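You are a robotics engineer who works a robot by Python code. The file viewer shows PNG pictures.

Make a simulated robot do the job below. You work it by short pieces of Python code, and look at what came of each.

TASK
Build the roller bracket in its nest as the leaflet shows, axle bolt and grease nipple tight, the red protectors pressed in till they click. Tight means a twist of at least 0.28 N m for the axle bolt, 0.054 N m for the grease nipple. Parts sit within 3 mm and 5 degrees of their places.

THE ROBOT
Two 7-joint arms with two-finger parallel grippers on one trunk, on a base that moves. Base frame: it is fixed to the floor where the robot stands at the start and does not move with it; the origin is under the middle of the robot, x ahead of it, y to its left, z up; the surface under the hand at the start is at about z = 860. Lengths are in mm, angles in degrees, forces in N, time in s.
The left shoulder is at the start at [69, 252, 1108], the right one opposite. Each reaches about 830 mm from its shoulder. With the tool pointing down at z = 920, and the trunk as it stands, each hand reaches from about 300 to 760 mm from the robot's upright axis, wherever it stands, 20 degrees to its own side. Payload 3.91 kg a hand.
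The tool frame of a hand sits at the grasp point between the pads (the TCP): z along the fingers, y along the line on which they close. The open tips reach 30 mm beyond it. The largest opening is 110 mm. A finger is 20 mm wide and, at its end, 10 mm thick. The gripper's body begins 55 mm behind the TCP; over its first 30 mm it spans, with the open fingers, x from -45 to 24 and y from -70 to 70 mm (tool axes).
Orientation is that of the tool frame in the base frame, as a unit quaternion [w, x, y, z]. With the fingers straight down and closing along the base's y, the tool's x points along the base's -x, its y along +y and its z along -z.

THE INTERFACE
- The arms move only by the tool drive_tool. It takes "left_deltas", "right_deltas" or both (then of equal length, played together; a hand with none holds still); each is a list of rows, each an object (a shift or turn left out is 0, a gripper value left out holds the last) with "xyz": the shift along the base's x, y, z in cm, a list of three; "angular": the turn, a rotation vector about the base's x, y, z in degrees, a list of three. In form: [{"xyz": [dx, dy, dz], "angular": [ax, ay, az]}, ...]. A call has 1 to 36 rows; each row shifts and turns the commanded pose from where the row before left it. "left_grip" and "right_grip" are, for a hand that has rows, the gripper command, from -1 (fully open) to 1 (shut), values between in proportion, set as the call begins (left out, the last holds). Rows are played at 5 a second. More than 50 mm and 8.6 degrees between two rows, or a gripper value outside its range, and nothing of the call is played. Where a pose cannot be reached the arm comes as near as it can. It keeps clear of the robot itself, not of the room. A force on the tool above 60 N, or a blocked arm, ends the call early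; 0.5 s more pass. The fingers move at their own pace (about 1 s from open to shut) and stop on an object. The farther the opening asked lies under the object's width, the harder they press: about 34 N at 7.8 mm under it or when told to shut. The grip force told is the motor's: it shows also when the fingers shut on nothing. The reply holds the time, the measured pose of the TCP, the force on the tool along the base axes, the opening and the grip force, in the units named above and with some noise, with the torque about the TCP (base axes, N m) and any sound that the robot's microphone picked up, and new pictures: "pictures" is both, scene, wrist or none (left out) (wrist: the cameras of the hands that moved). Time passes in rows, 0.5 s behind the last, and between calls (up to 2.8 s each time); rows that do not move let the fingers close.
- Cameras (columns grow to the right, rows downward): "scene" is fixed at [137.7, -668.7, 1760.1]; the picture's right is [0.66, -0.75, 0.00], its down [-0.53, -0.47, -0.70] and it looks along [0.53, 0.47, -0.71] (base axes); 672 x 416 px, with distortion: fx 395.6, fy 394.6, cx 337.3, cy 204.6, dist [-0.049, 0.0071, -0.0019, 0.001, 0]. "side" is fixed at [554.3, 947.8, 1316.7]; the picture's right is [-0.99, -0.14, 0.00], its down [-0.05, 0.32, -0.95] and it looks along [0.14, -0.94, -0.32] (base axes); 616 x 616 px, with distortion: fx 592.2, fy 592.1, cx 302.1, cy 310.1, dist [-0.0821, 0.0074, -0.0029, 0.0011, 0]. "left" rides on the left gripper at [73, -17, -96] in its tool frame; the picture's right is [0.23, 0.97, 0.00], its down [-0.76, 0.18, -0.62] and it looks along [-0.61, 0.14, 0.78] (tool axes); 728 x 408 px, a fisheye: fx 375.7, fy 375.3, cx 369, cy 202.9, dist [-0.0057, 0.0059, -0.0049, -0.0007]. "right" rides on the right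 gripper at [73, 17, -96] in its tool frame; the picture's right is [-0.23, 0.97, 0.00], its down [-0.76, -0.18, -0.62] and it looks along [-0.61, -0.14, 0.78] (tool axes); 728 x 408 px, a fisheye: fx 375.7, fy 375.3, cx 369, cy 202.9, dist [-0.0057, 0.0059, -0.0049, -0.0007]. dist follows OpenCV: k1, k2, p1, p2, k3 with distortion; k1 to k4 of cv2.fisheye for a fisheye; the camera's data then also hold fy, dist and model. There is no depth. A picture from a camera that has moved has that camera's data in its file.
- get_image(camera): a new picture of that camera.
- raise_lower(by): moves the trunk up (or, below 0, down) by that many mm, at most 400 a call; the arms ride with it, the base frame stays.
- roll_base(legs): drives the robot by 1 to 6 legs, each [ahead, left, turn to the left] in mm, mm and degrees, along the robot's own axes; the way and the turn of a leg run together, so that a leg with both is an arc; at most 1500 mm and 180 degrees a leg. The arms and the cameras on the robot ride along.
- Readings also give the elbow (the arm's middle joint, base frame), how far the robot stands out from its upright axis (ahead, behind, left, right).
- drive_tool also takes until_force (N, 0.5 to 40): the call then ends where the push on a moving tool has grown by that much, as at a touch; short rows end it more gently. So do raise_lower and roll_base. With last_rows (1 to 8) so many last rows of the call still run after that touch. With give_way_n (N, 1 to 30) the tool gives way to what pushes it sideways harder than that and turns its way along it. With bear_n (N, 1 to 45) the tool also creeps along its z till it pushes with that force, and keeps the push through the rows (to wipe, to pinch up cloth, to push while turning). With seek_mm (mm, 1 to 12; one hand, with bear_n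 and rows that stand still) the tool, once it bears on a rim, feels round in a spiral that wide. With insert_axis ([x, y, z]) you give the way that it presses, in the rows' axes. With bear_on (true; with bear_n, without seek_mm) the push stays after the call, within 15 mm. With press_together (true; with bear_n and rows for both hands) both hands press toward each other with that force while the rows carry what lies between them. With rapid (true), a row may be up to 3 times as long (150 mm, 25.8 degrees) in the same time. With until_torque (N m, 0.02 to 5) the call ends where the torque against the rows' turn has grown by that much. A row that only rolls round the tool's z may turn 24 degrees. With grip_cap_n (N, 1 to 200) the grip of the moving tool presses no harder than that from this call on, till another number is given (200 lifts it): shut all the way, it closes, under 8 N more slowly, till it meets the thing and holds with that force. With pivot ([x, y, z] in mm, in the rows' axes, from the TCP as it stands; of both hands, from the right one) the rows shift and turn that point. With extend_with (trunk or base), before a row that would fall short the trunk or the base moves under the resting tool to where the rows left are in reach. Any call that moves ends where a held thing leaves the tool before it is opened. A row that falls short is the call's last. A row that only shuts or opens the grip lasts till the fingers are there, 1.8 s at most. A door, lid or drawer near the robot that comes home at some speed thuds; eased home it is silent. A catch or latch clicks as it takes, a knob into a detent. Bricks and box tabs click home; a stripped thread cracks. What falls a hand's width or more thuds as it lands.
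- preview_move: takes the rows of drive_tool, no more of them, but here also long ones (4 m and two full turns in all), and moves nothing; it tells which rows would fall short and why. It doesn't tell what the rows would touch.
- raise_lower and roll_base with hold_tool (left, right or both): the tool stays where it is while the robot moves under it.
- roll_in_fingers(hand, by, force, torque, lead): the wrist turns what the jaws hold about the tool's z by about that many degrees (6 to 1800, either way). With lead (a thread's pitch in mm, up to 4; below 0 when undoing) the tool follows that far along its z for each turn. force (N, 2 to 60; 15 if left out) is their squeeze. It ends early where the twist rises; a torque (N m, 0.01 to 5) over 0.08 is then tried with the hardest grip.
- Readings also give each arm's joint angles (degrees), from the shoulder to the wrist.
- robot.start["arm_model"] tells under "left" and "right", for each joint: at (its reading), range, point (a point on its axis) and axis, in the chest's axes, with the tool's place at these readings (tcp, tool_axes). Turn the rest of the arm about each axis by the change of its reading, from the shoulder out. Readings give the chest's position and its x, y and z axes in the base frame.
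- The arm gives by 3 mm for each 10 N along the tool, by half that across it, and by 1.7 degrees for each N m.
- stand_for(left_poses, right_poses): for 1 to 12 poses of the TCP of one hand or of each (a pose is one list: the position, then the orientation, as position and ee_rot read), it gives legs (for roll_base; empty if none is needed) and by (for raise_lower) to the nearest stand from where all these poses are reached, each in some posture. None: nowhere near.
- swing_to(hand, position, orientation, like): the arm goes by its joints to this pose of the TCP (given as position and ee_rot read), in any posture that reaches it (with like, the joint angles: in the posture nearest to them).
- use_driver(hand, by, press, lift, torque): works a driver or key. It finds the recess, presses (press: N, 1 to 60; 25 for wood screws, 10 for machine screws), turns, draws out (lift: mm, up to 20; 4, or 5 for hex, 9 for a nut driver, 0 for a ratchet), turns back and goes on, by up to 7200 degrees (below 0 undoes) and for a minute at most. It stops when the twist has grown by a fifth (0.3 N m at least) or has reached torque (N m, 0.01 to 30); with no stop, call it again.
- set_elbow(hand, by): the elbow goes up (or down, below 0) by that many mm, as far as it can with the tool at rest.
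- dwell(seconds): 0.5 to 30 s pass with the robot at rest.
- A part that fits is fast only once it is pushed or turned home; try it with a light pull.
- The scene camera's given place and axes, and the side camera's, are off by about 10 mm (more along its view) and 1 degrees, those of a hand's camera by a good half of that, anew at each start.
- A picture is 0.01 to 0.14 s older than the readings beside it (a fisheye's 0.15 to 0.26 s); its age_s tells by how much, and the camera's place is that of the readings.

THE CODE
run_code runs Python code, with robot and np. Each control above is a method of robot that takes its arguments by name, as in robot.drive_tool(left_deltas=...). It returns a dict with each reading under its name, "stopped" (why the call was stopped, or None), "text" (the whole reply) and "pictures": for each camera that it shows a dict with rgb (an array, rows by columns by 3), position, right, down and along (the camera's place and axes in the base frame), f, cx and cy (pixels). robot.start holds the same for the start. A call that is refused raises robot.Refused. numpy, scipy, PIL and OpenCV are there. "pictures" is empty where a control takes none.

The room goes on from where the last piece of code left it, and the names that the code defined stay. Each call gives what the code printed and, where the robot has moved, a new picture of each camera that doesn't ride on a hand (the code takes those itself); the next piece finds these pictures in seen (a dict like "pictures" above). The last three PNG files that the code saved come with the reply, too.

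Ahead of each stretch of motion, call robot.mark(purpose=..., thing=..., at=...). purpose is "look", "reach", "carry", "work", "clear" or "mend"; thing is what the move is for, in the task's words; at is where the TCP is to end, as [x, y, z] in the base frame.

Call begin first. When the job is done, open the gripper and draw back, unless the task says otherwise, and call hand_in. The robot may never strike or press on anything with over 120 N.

Request:
begin()

```text
The code runs in /workdir/runs/start0.
time_s: 0.0
left_position: [431.4, -28.1, 1189.5]
left_ee_rot: [0.0, 0.0, 1.0, -0.001]
left_wrist_force: [0.3, -0.9, -0.5]
left_moment: [-0.02, 0.0, 0.03]
left_finger_gap: 110.0
left_finger_force: 0.0
left_joint angles: [148.0, 5.3, -78.9, 79.2, -63.1, 107.3, -99.0]
left_elbow: [361.1, 252.7, 1271.7]
right_position: [320.3, -290.0, 1190.4]
right_ee_rot: [0.0, 0.0, 1.0, 0.0]
right_wrist_force: [0.6, 0.2, 0.1]
right_moment: [0.01, 0.0, 0.0]
right_finger_gap: 109.9
right_finger_force: 0.0
right_joint angles: [29.9, 131.0, 35.0, 120.1, 142.2, -93.1, 44.8]
right_elbow: [89.1, -494.0, 1341.8]
trunk travel left (down, up): [-373.0, 142.0]
robot x, y, heading: [1.0, 0.1, 0.0]
stands out: [477.0, 300.0, 320.0, 572.0]
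chest position: [51.9, -1.2, 1116.9]
chest axes: [[0.8733, 0.0, -0.4871], [0.0, 1.0, 0.0], [0.4871, 0.0, 0.8733]]
at 0 s; pictures: scene, side
```

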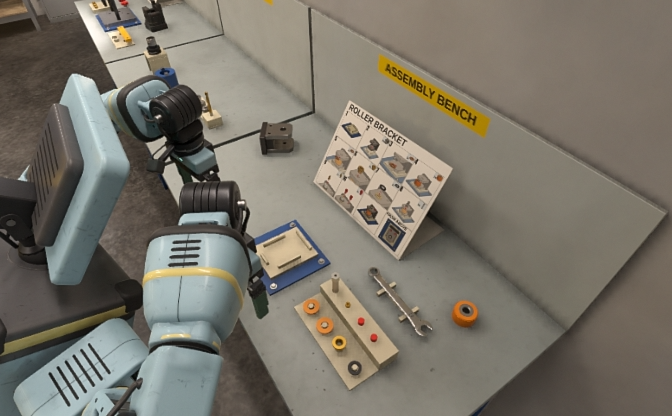

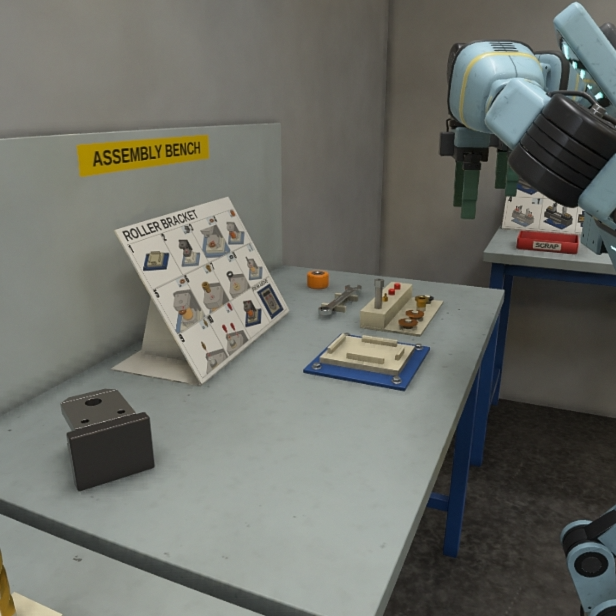

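```python
from PIL import Image
import cv2, json
print(robot.start.keys())
print(robot.start['arm_model'])
P={}
for c in ['scene','side','left','right']:
    r=robot.get_image(camera=c)
    p=r['pictures'][c]; P[c]=p
    print(c,{k:v for k,v in p.items() if k!='rgb'})
    Image.fromarray(p['rgb']).save(f'{c}0.png')
im=Image.fromarray(P['scene']['rgb']).crop((300,90,470,270)).resize((1020,1080),Image.LANCZOS); im.save('a.png')
Image.fromarray(P['left']['rgb']).resize((1456,816),Image.LANCZOS).save('b.png')
Image.fromarray(P['right']['rgb']).resize((1456,816),Image.LANCZOS).save('c.png')
```

```text
dict_keys(['stopped', 'text', 'time_s', 'left_position', 'left_ee_rot', 'left_wrist_force', 'left_moment', 'left_finger_gap', 'left_finger_force', 'left_joint angles', 'left_elbow', 'right_position', 'right_ee_rot', 'right_wrist_force', 'right_moment', 'right_finger_gap', 'right_finger_force', 'right_joint angles', 'right_elbow', 'trunk travel left (down, up)', 'robot x, y, heading', 'stands out', 'chest position', 'chest axes', 'pictures', 'arm_model'])
{'left': {'at': [147.98, 5.3, -78.93, 79.24, -63.13, 107.26, -99.01], 'range': [[-66.0, 170.0], [-23.0, 147.0], [-147.0, 147.0], [2.0, 144.0], [-164.0, 164.0], [-115.0, 115.0], [-172.0, 172.0]], 'point': [[20.0, 182.0, 0.0], [20.0, 252.0, 0.0], [72.7, 261.2, 84.3], [192.3, 253.4, 286.3], [207.1, 168.9, 342.9], [204.1, -28.0, 412.5], [230.9, -28.1, 364.5]], 'axis': [[0.0, -1.0, 0.0], [-0.8479, 0.0, 0.5302], [-0.5279, -0.0923, -0.8443], [0.8415, -0.1912, -0.5053], [0.0142, 0.9428, -0.3331], [0.8621, 0.1572, 0.4818], [-0.488, 0.001, 0.8729]], 'slides': [False, False, False, False, False, False, False], 'tcp': [296.8, -28.2, 246.7], 'tool_axes': [[-0.8729, -0.0007, -0.488], [-0.0001, 1.0, -0.0012], [0.488, -0.001, -0.8729]]}, 'right':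 {'at': [29.91, 130.98, 34.96, 120.15, 142.25, -93.07, 44.83], 'range': [[-66.0, 170.0], [-23.0, 147.0], [-147.0, 147.0], [2.0, 144.0], [-164.0, 164.0], [-115.0, 115.0], [-172.0, 172.0]], 'point': [[20.0, -182.0, 0.0], [20.0, -252.0, 0.0], [-12.6, -327.4, 56.8], [-74.0, -491.9, 212.7], [-16.8, -436.7, 277.8], [106.9, -289.6, 359.7], [133.7, -289.6, 311.7]], 'axis': [[0.0, -1.0, 0.0], [-0.8668, 0.0, -0.4986], [-0.327, -0.7549, 0.5685], [-0.8052, 0.5375, 0.2505], [0.592, 0.7042, 0.392], [0.6156, -0.709, 0.3439], [0.4876, 0.0, -0.873]], 'slides': [False, False, False, False, False, False, False], 'tcp': [199.5, -289.6, 193.8], 'tool_axes': [[-0.873, -0.0002, -0.4876], [-0.0001, 1.0, -0.0001], [0.4876, 0.0, -0.873]]}}
scene {'position': array([ 137.7, -668.7, 1760.1]), 'right': array([ 0.6641, -0.7477,  0.    ]), 'down': array([-0.5322, -0.4727, -0.7024]), 'along': array([ 0.5252,  0.4664, -0.7118]), 'f': 395.6, 'cx': 337.3, 'cy': 204.6, 'fy': 394.6, 'dist': array([-0.049 ,  0.0071, -0.0019,  0.001 ,  0.    ]), 'model': 'radial', 'age_s': 0.02}
side {'position': array([ 554.3,  947.8, 1316.7]), 'right': array([-0.9895, -0.1446,  0.    ]), 'down': array([-0.0463,  0.3171, -0.9472]), 'along': array([ 0.137 , -0.9373, -0.3205]), 'f': 592.2, 'cx': 302.1, 'cy': 310.1, 'fy': 592.1, 'dist': array([-0.0821,  0.0074, -0.0029,  0.0011,  0.    ]), 'model': 'radial', 'age_s': 0.03}
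left {'position': array([ 358.2,  -45.7, 1284.3]), 'right': array([-0.228 ,  0.9737, -0.0033]), 'down': array([0.7601, 0.1801, 0.6243]), 'along': array([ 0.6084,  0.1398, -0.7811]), 'f': 375.7, 'cx': 369.0, 'cy': 202.9, 'fy': 375.3, 'dist': array([-0.0057,  0.0059, -0.0049, -0.0007]), 'model': 'fisheye', 'age_s': 0.229}
right {'position': array([ 248.1, -273.3, 1284.4]), 'right': array([2.273e-01, 9.738e-01, 5.000e-04]), 'down': array([ 0.7613, -0.178 ,  0.6234]), 'along': array([ 0.6073, -0.1413, -0.7818]), 'f': 375.7, 'cx': 369.0, 'cy': 202.9, 'fy': 375.3, 'dist': array([-0.0057,  0.0059, -0.0049, -0.0007]), 'model': 'fisheye', 'age_s': 0.23}
at 0 s; pictures: a.png, b.png, c.png
```

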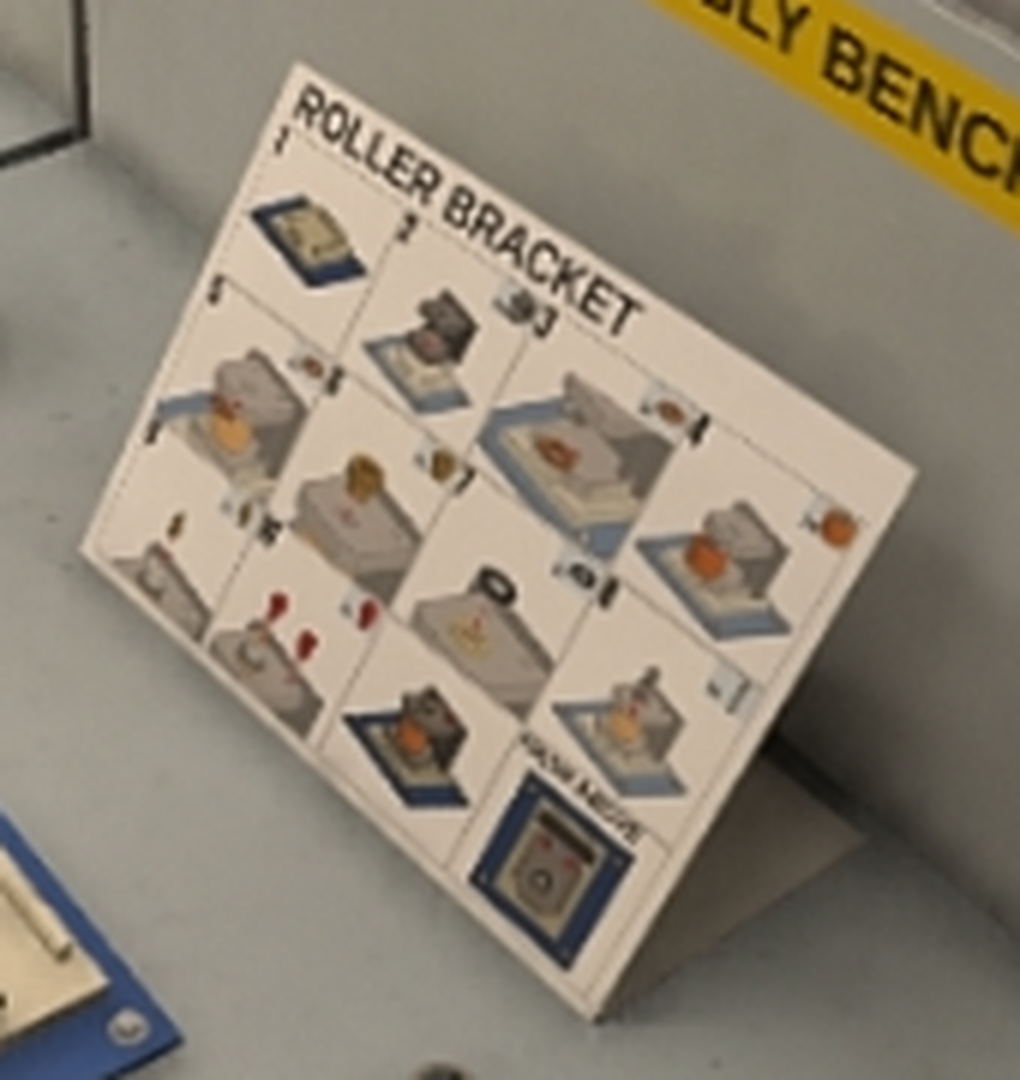

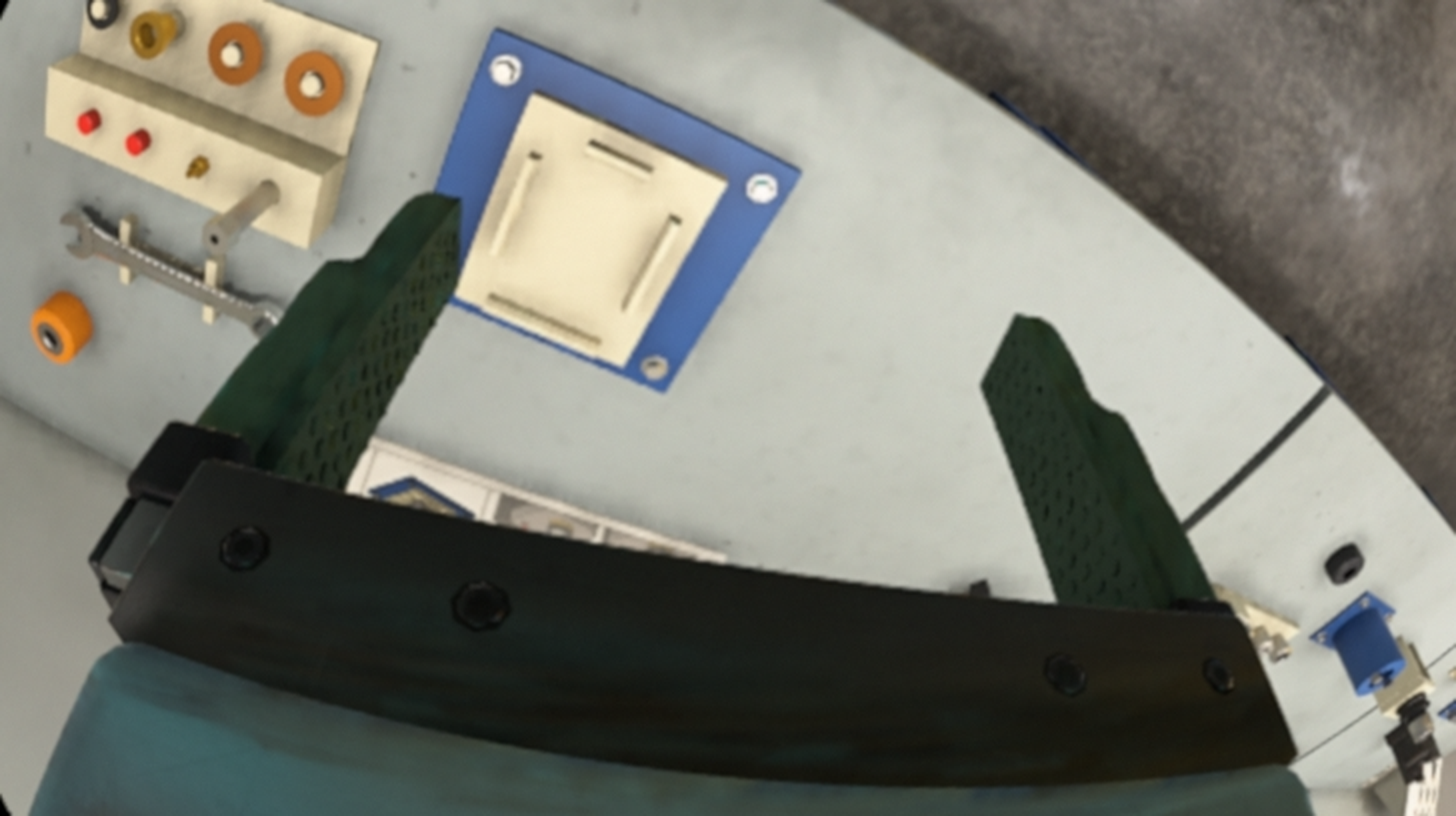

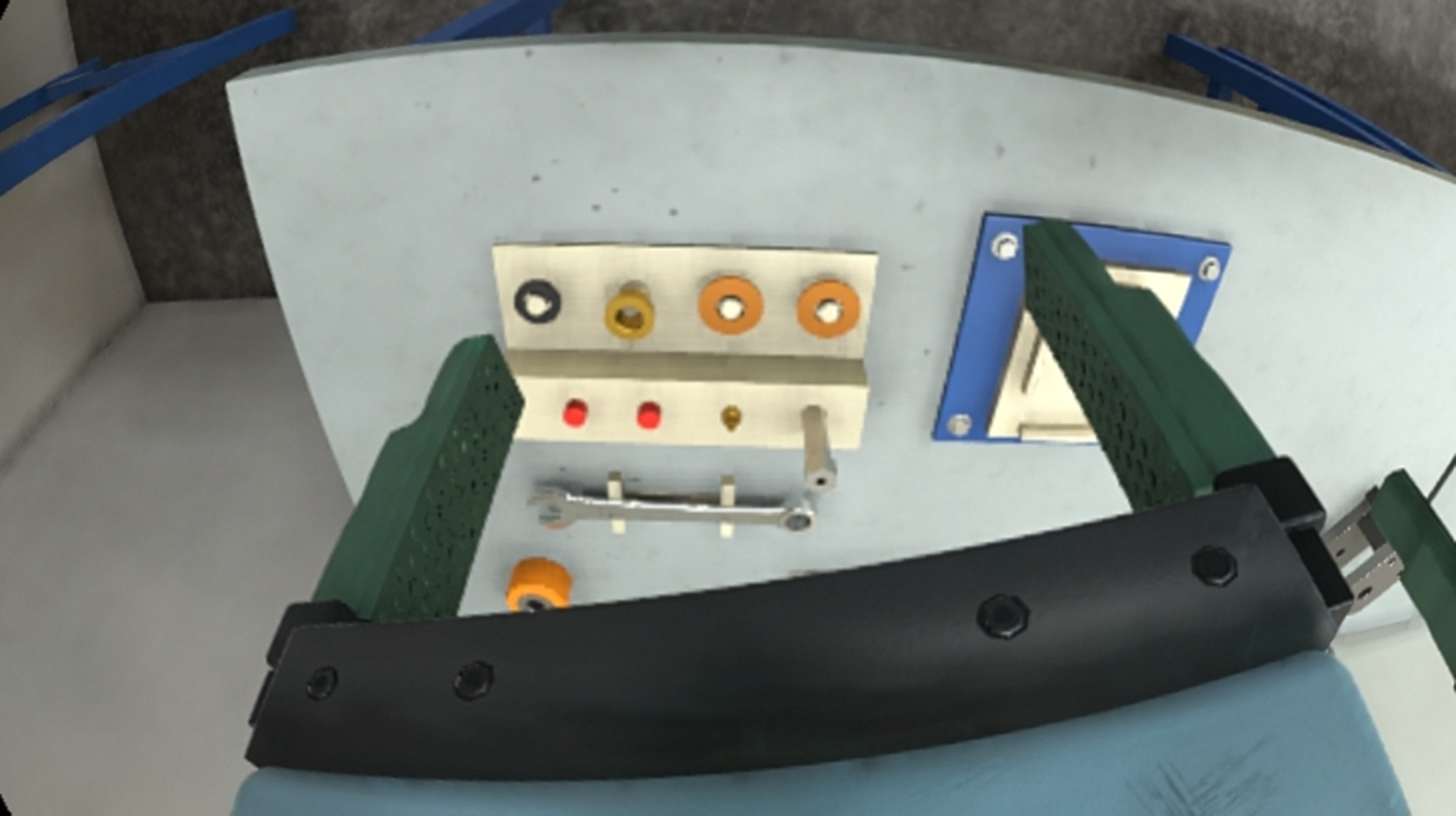

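```python
from scipy.spatial.transform import Rotation as Rot
def avg(c,n=8):
    ps=[robot.get_image(camera=c)['pictures'][c] for i in range(n)]
    p=dict(ps[-1]); p['rgb']=np.mean([q['rgb'].astype(float) for q in ps],0).round().astype(np.uint8)
    for k in ['position','right','down','along']: p[k]=np.mean([q[k] for q in ps],0)
    return p
def Kof(p): return np.array([[p['f'],0,p['cx']],[0,p['fy'],p['cy']],[0,0,1.]])
def Rof(p): return np.array([p['right'],p['down'],p['along']])
def ray(p,uv):
    uv=np.array(uv,float).reshape(-1,1,2)
    if p['model']=='fisheye': n=cv2.fisheye.undistortPoints(uv,Kof(p),np.array(p['dist'],float))
    else: n=cv2.undistortPoints(uv,Kof(p),np.array(p['dist'],float))
    n=n.reshape(-1,2); d=np.c_[n,np.ones(len(n))]@Rof(p)
    return (d/np.linalg.norm(d,axis=1)[:,None]).squeeze()
def onz(p,uv,z):
    d=np.atleast_2d(ray(p,uv)); o=np.array(p['position'])
    return (o+d*((z-o[2])/d[:,2])[:,None]).squeeze()
def proj(p,X):
    X=np.atleast_2d(np.array(X,float)); c=(X-p['position'])@Rof(p).T
    if p['model']=='fisheye':
        r=np.hypot(c[:,0],c[:,1]); th=np.arctan2(r,c[:,2]); k=p['dist']
        td=th*(1+k[0]*th**2+k[1]*th**4+k[2]*th**6+k[3]*th**8); r=np.maximum(r,1e-9)
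        return np.c_[p['f']*td*c[:,0]/r+p['cx'],p['fy']*td*c[:,1]/r+p['cy']].squeeze()
    return cv2.projectPoints(c.reshape(-1,1,3),np.zeros(3),np.zeros(3),Kof(p),np.array(p['dist'],float))[0].squeeze()
def tri(*obs):
    A=np.zeros((3,3));b=np.zeros(3);L=[]
    for p,uv in obs:
        d=ray(p,uv);o=np.array(p['position']);M=np.eye(3)-np.outer(d,d);A+=M;b+=M@o;L.append((M,o))
    X=np.linalg.solve(A,b); return X,[round(float(np.linalg.norm(M@(X-o))),1) for M,o in L]
def crop(p,box,s,name,grid=0):
    im=p['rgb'] if isinstance(p,dict) else p
    x0,y0,x1,y1=box
    a=cv2.resize(im[y0:y1,x0:x1],None,fx=s,fy=s,interpolation=cv2.INTER_CUBIC).copy()
    if grid:
        for x in range((x0//grid+1)*grid,x1,grid):
            X=int((x-x0+.5)*s); cv2.line(a,(X,0),(X,8),(255,0,255),1); cv2.putText(a,str(x),(X-12,20),0,.4,(255,0,255),1)
            for y in range((y0//grid+1)*grid,y1,grid):
                cv2.circle(a,(X,int((y-y0+.5)*s)),1,(255,0,255),-1)
        for y in range((y0//grid+1)*grid,y1,grid):
            Y=int((y-y0+.5)*s); cv2.line(a,(0,Y),(8,Y),(255,0,255),1); cv2.putText(a,str(y),(10,Y+4),0,.4,(255,0,255),1)
    if name: Image.fromarray(a).save(name)
    return a
np.set_printoptions(precision=2,suppress=True)
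P={c:avg(c) for c in ['scene','side','left','right']}
def rect(p,pts,W,H,name):
    Hm=cv2.getPerspectiveTransform(np.float32(pts),np.float32([[0,0],[W,0],[W,H],[0,H]]))
    a=cv2.warpPerspective(p['rgb'],Hm,(W,H),flags=cv2.INTER_LANCZOS4); Image.fromarray(a).save(name)
rect(P['scene'],[[349.3,99.7],[452.5,168],[399,259.7],[312.8,181.3]],1300,1100,'a.png')
rect(P['side'],[[114.5,230.5],[228,196.5],[289.5,310],[201,383]],1300,1100,'b.png')
crop(P['side'],(40,180,460,500),3,'c.png',20)
```

```text
at 0 s; pictures: a.png, b.png, c.png
```

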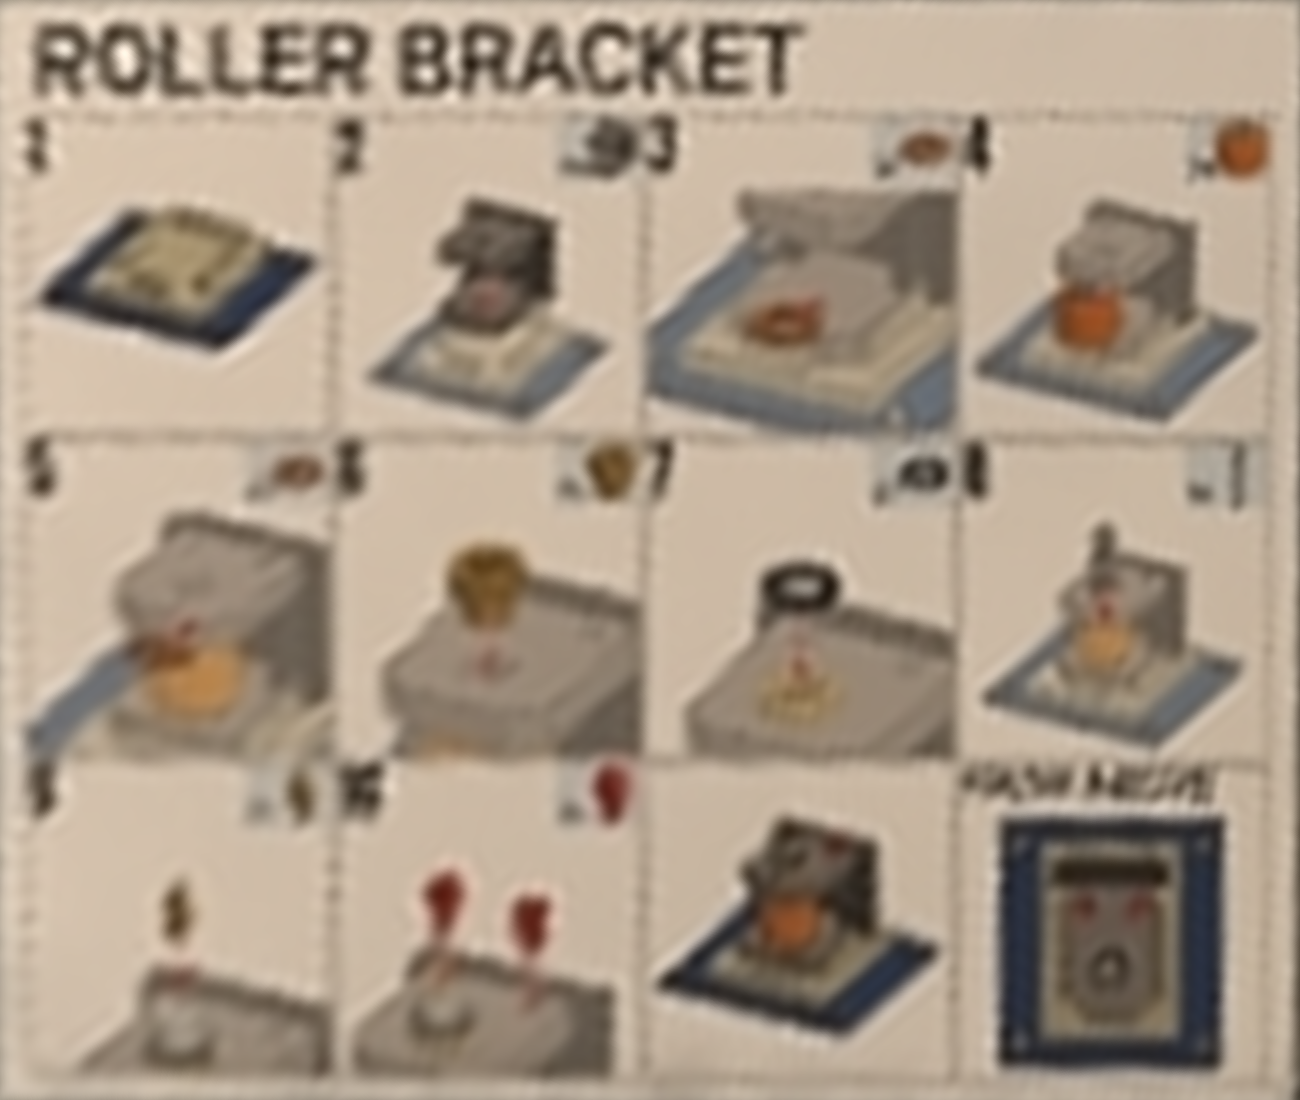

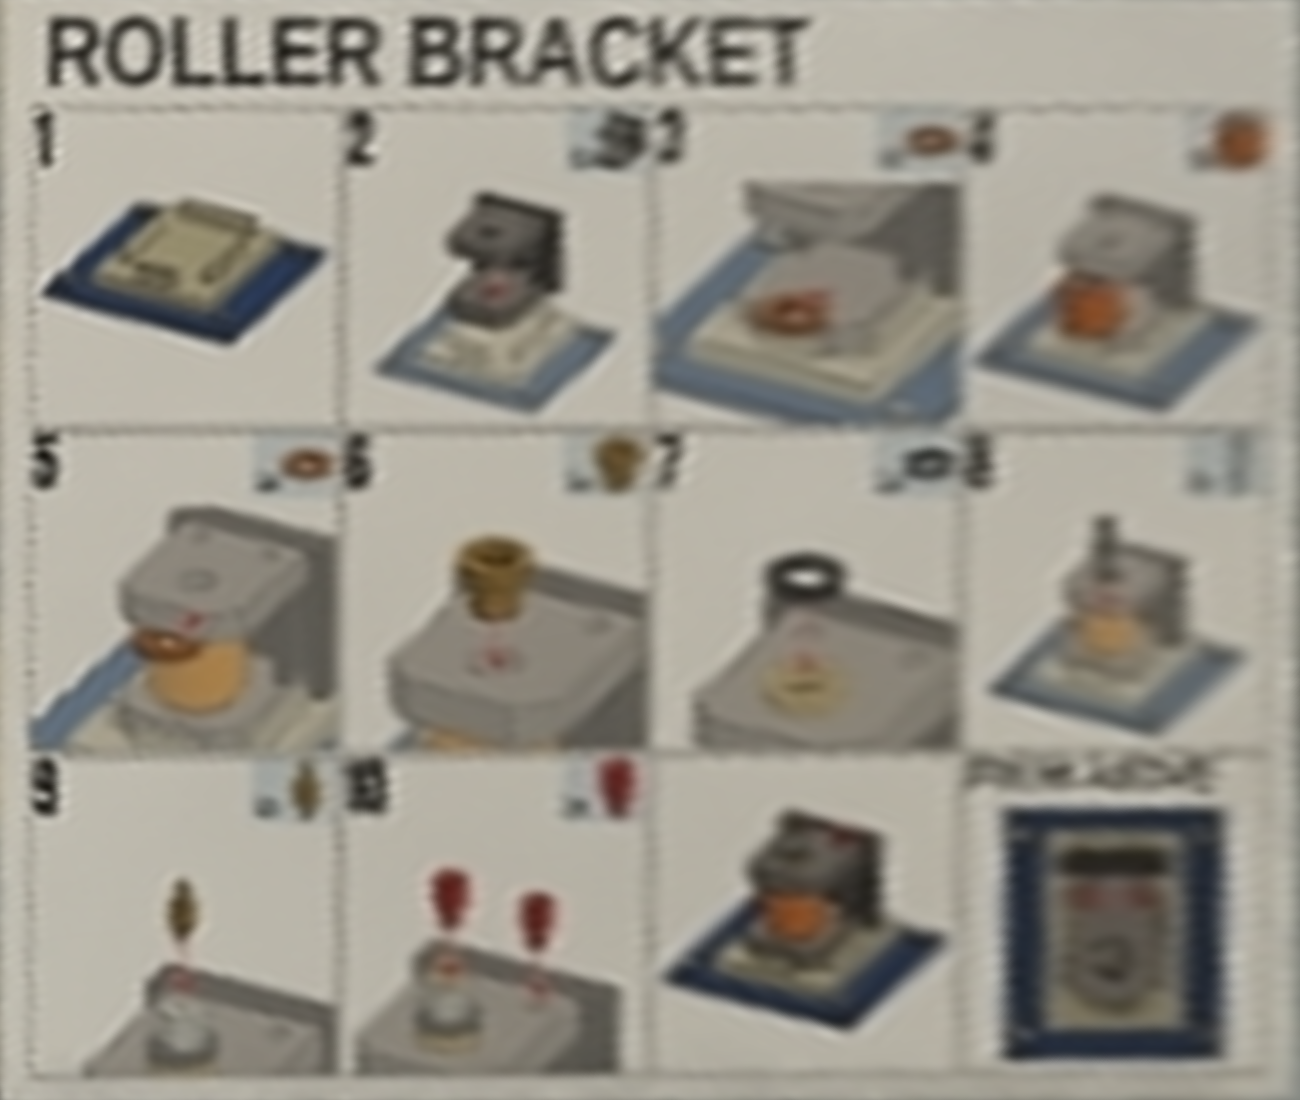

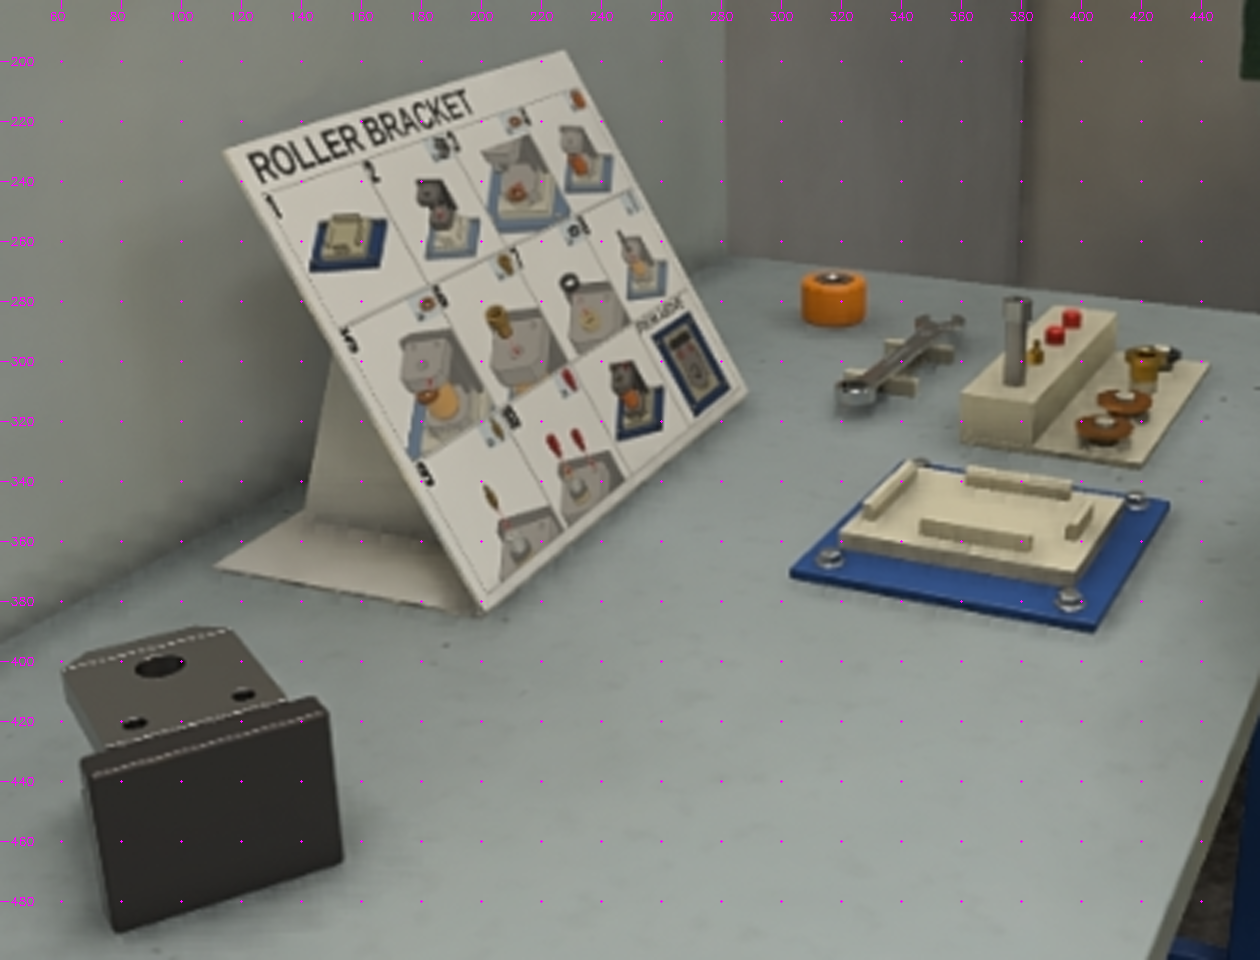

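```python
crop(P['side'],(295,260,455,400),8,'a.png',10)
crop(P['scene'],(240,205,490,400),5,'b.png',10)
crop(P['right'],(235,100,455,315),5,'c.png',10)
```

```text
at 0 s; pictures: a.png, b.png, c.png
```

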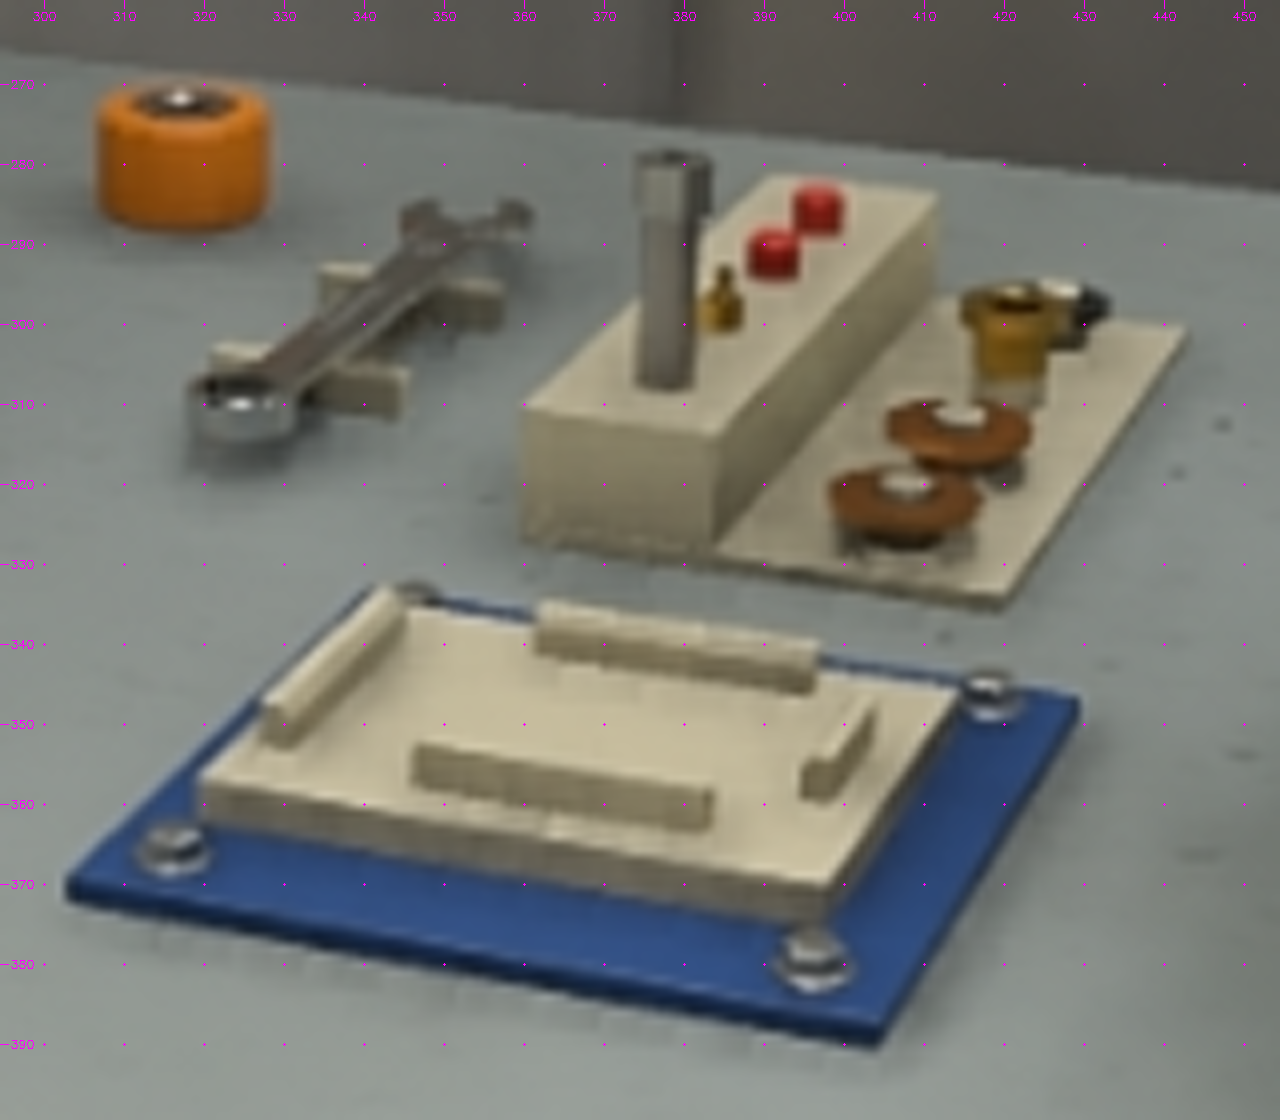

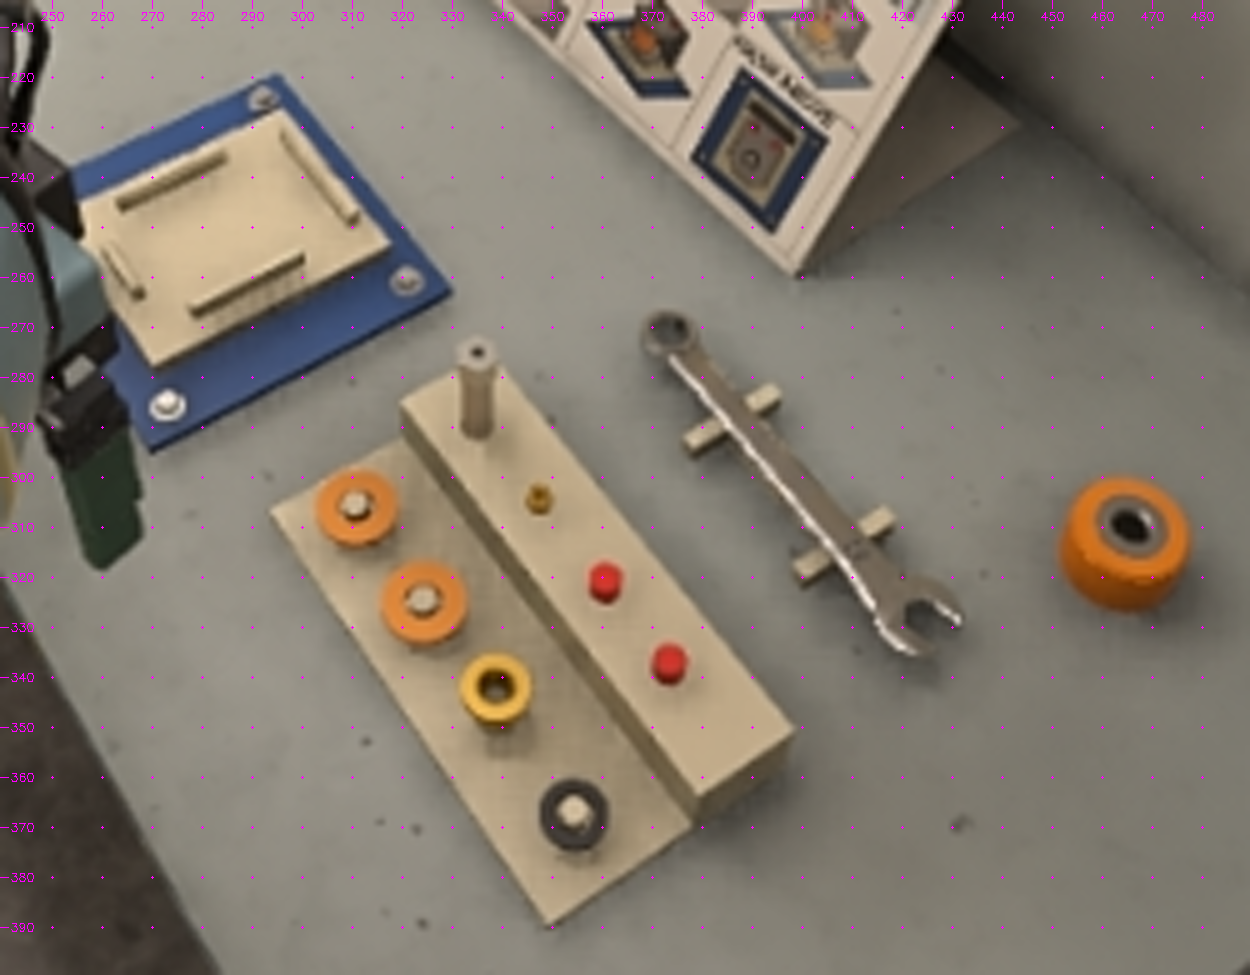

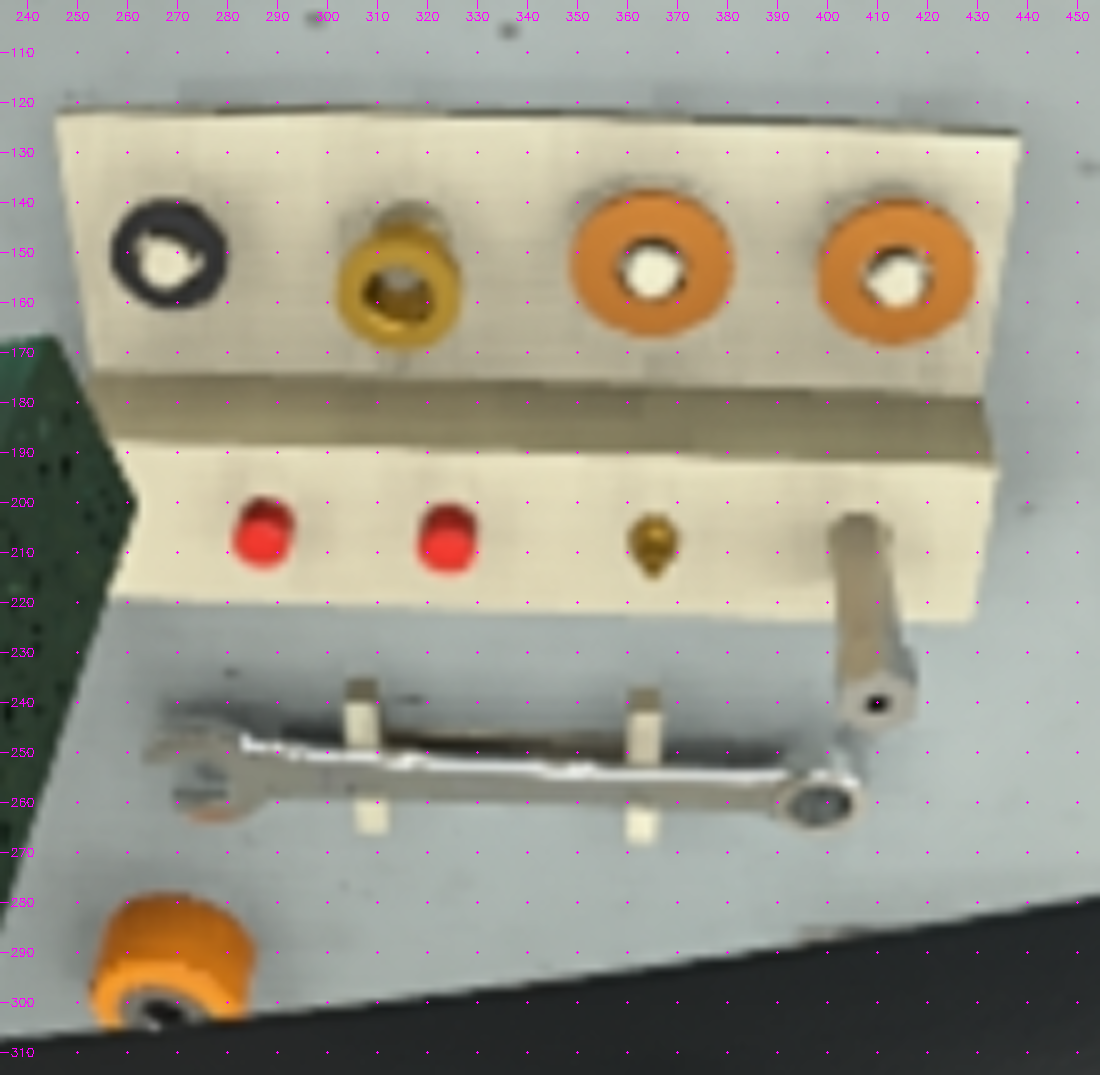

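```python
crop(P['side'],(50,380,170,500),9,'a.png',10)
crop(P['scene'],(250,110,305,165),18,'b.png',5)
crop(P['left'],(0,0,420,210),3.5,'c.png',20)
```

```text
at 0 s; pictures: a.png, b.png, c.png
```

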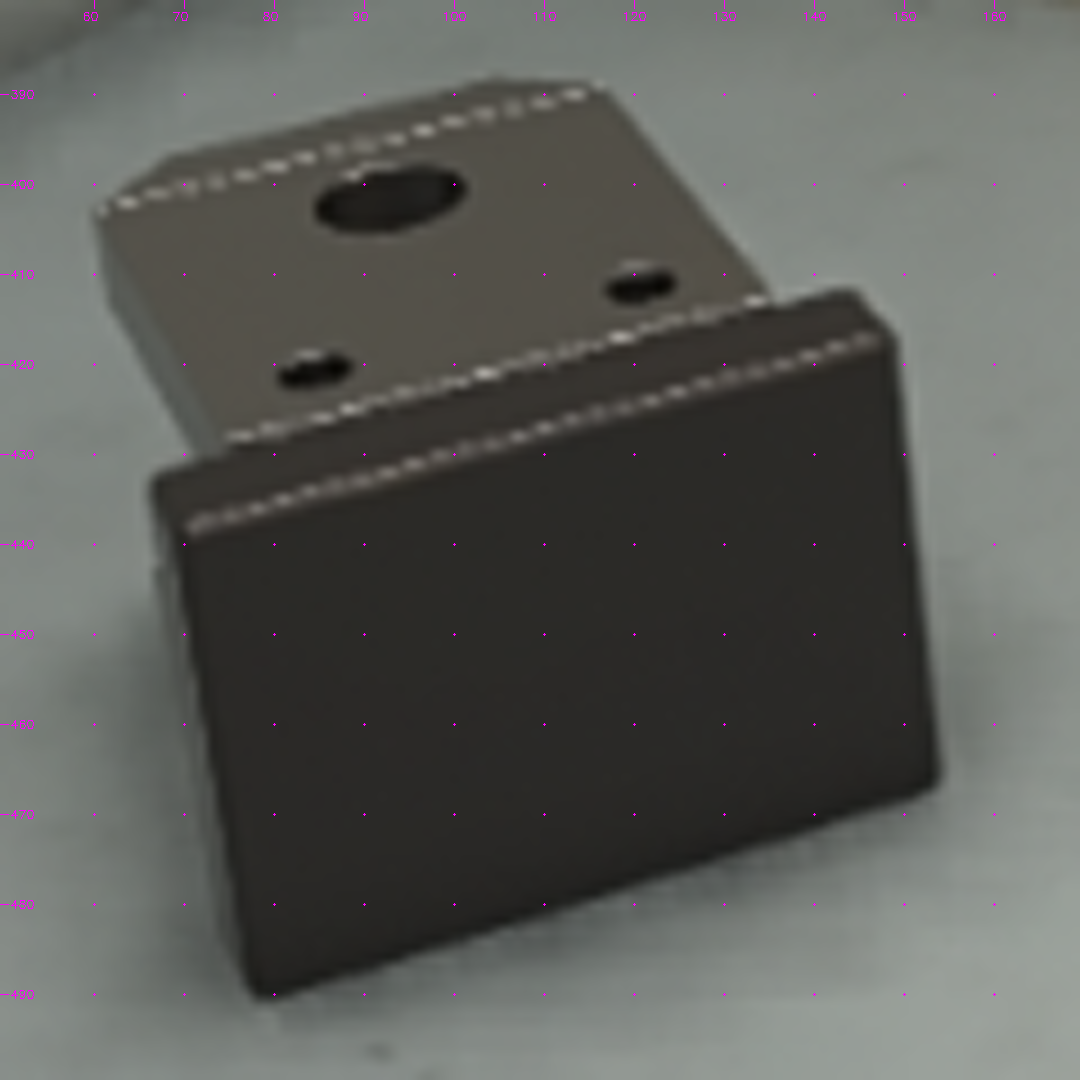

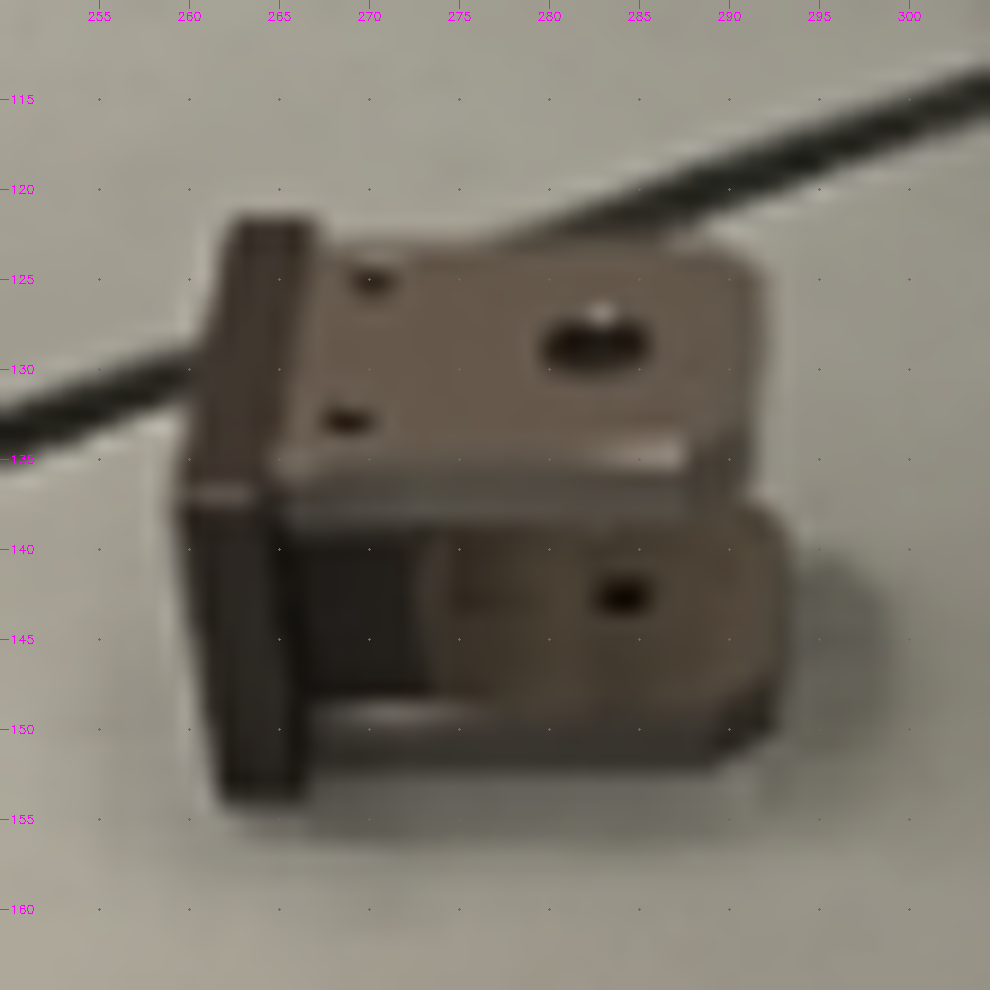

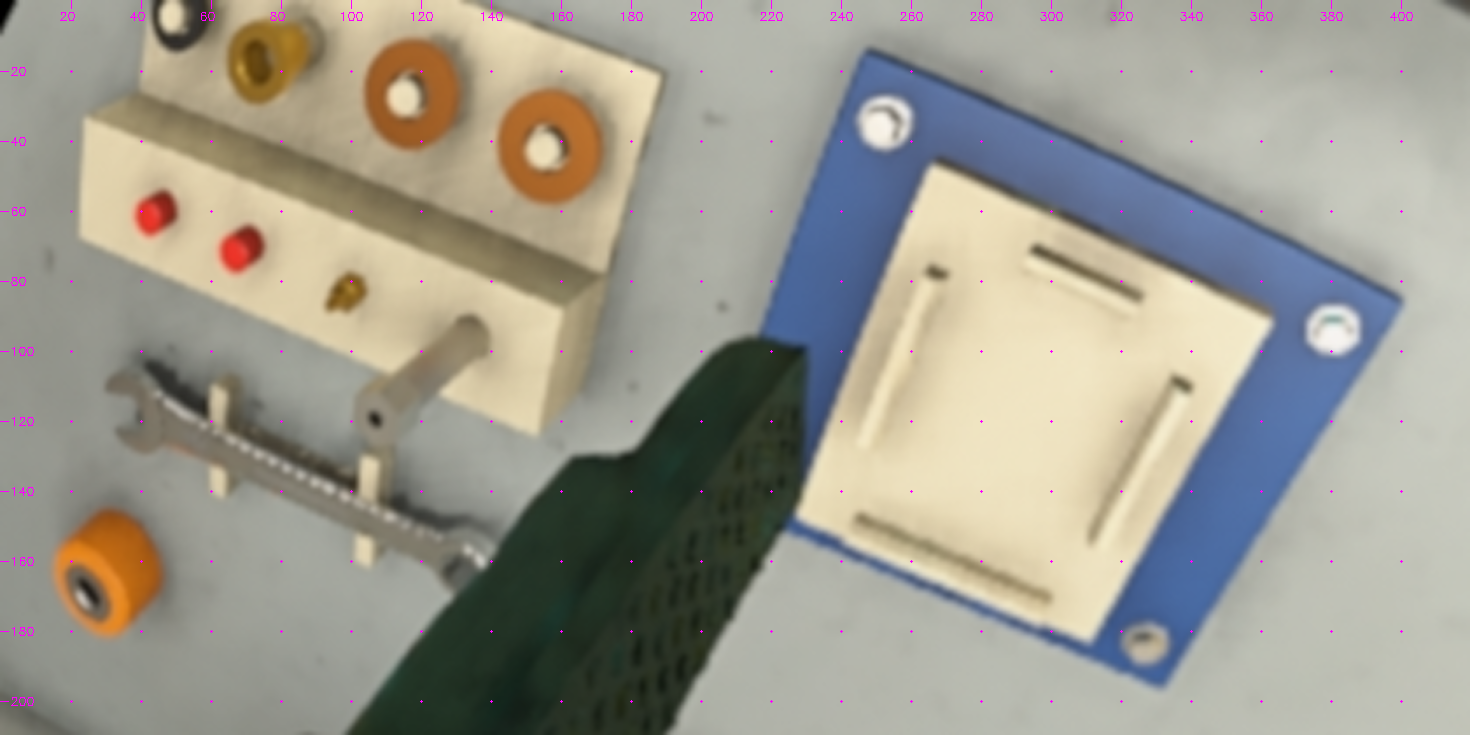

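```python
crop(P['right'],(455,90,728,330),5,'a.png',10)
crop(P['right'],(140,150,300,320),6,'b.png',10)
crop(P['left'],(470,140,630,310),6,'c.png',10)
```

```text
at 0 s; pictures: a.png, b.png, c.png
```

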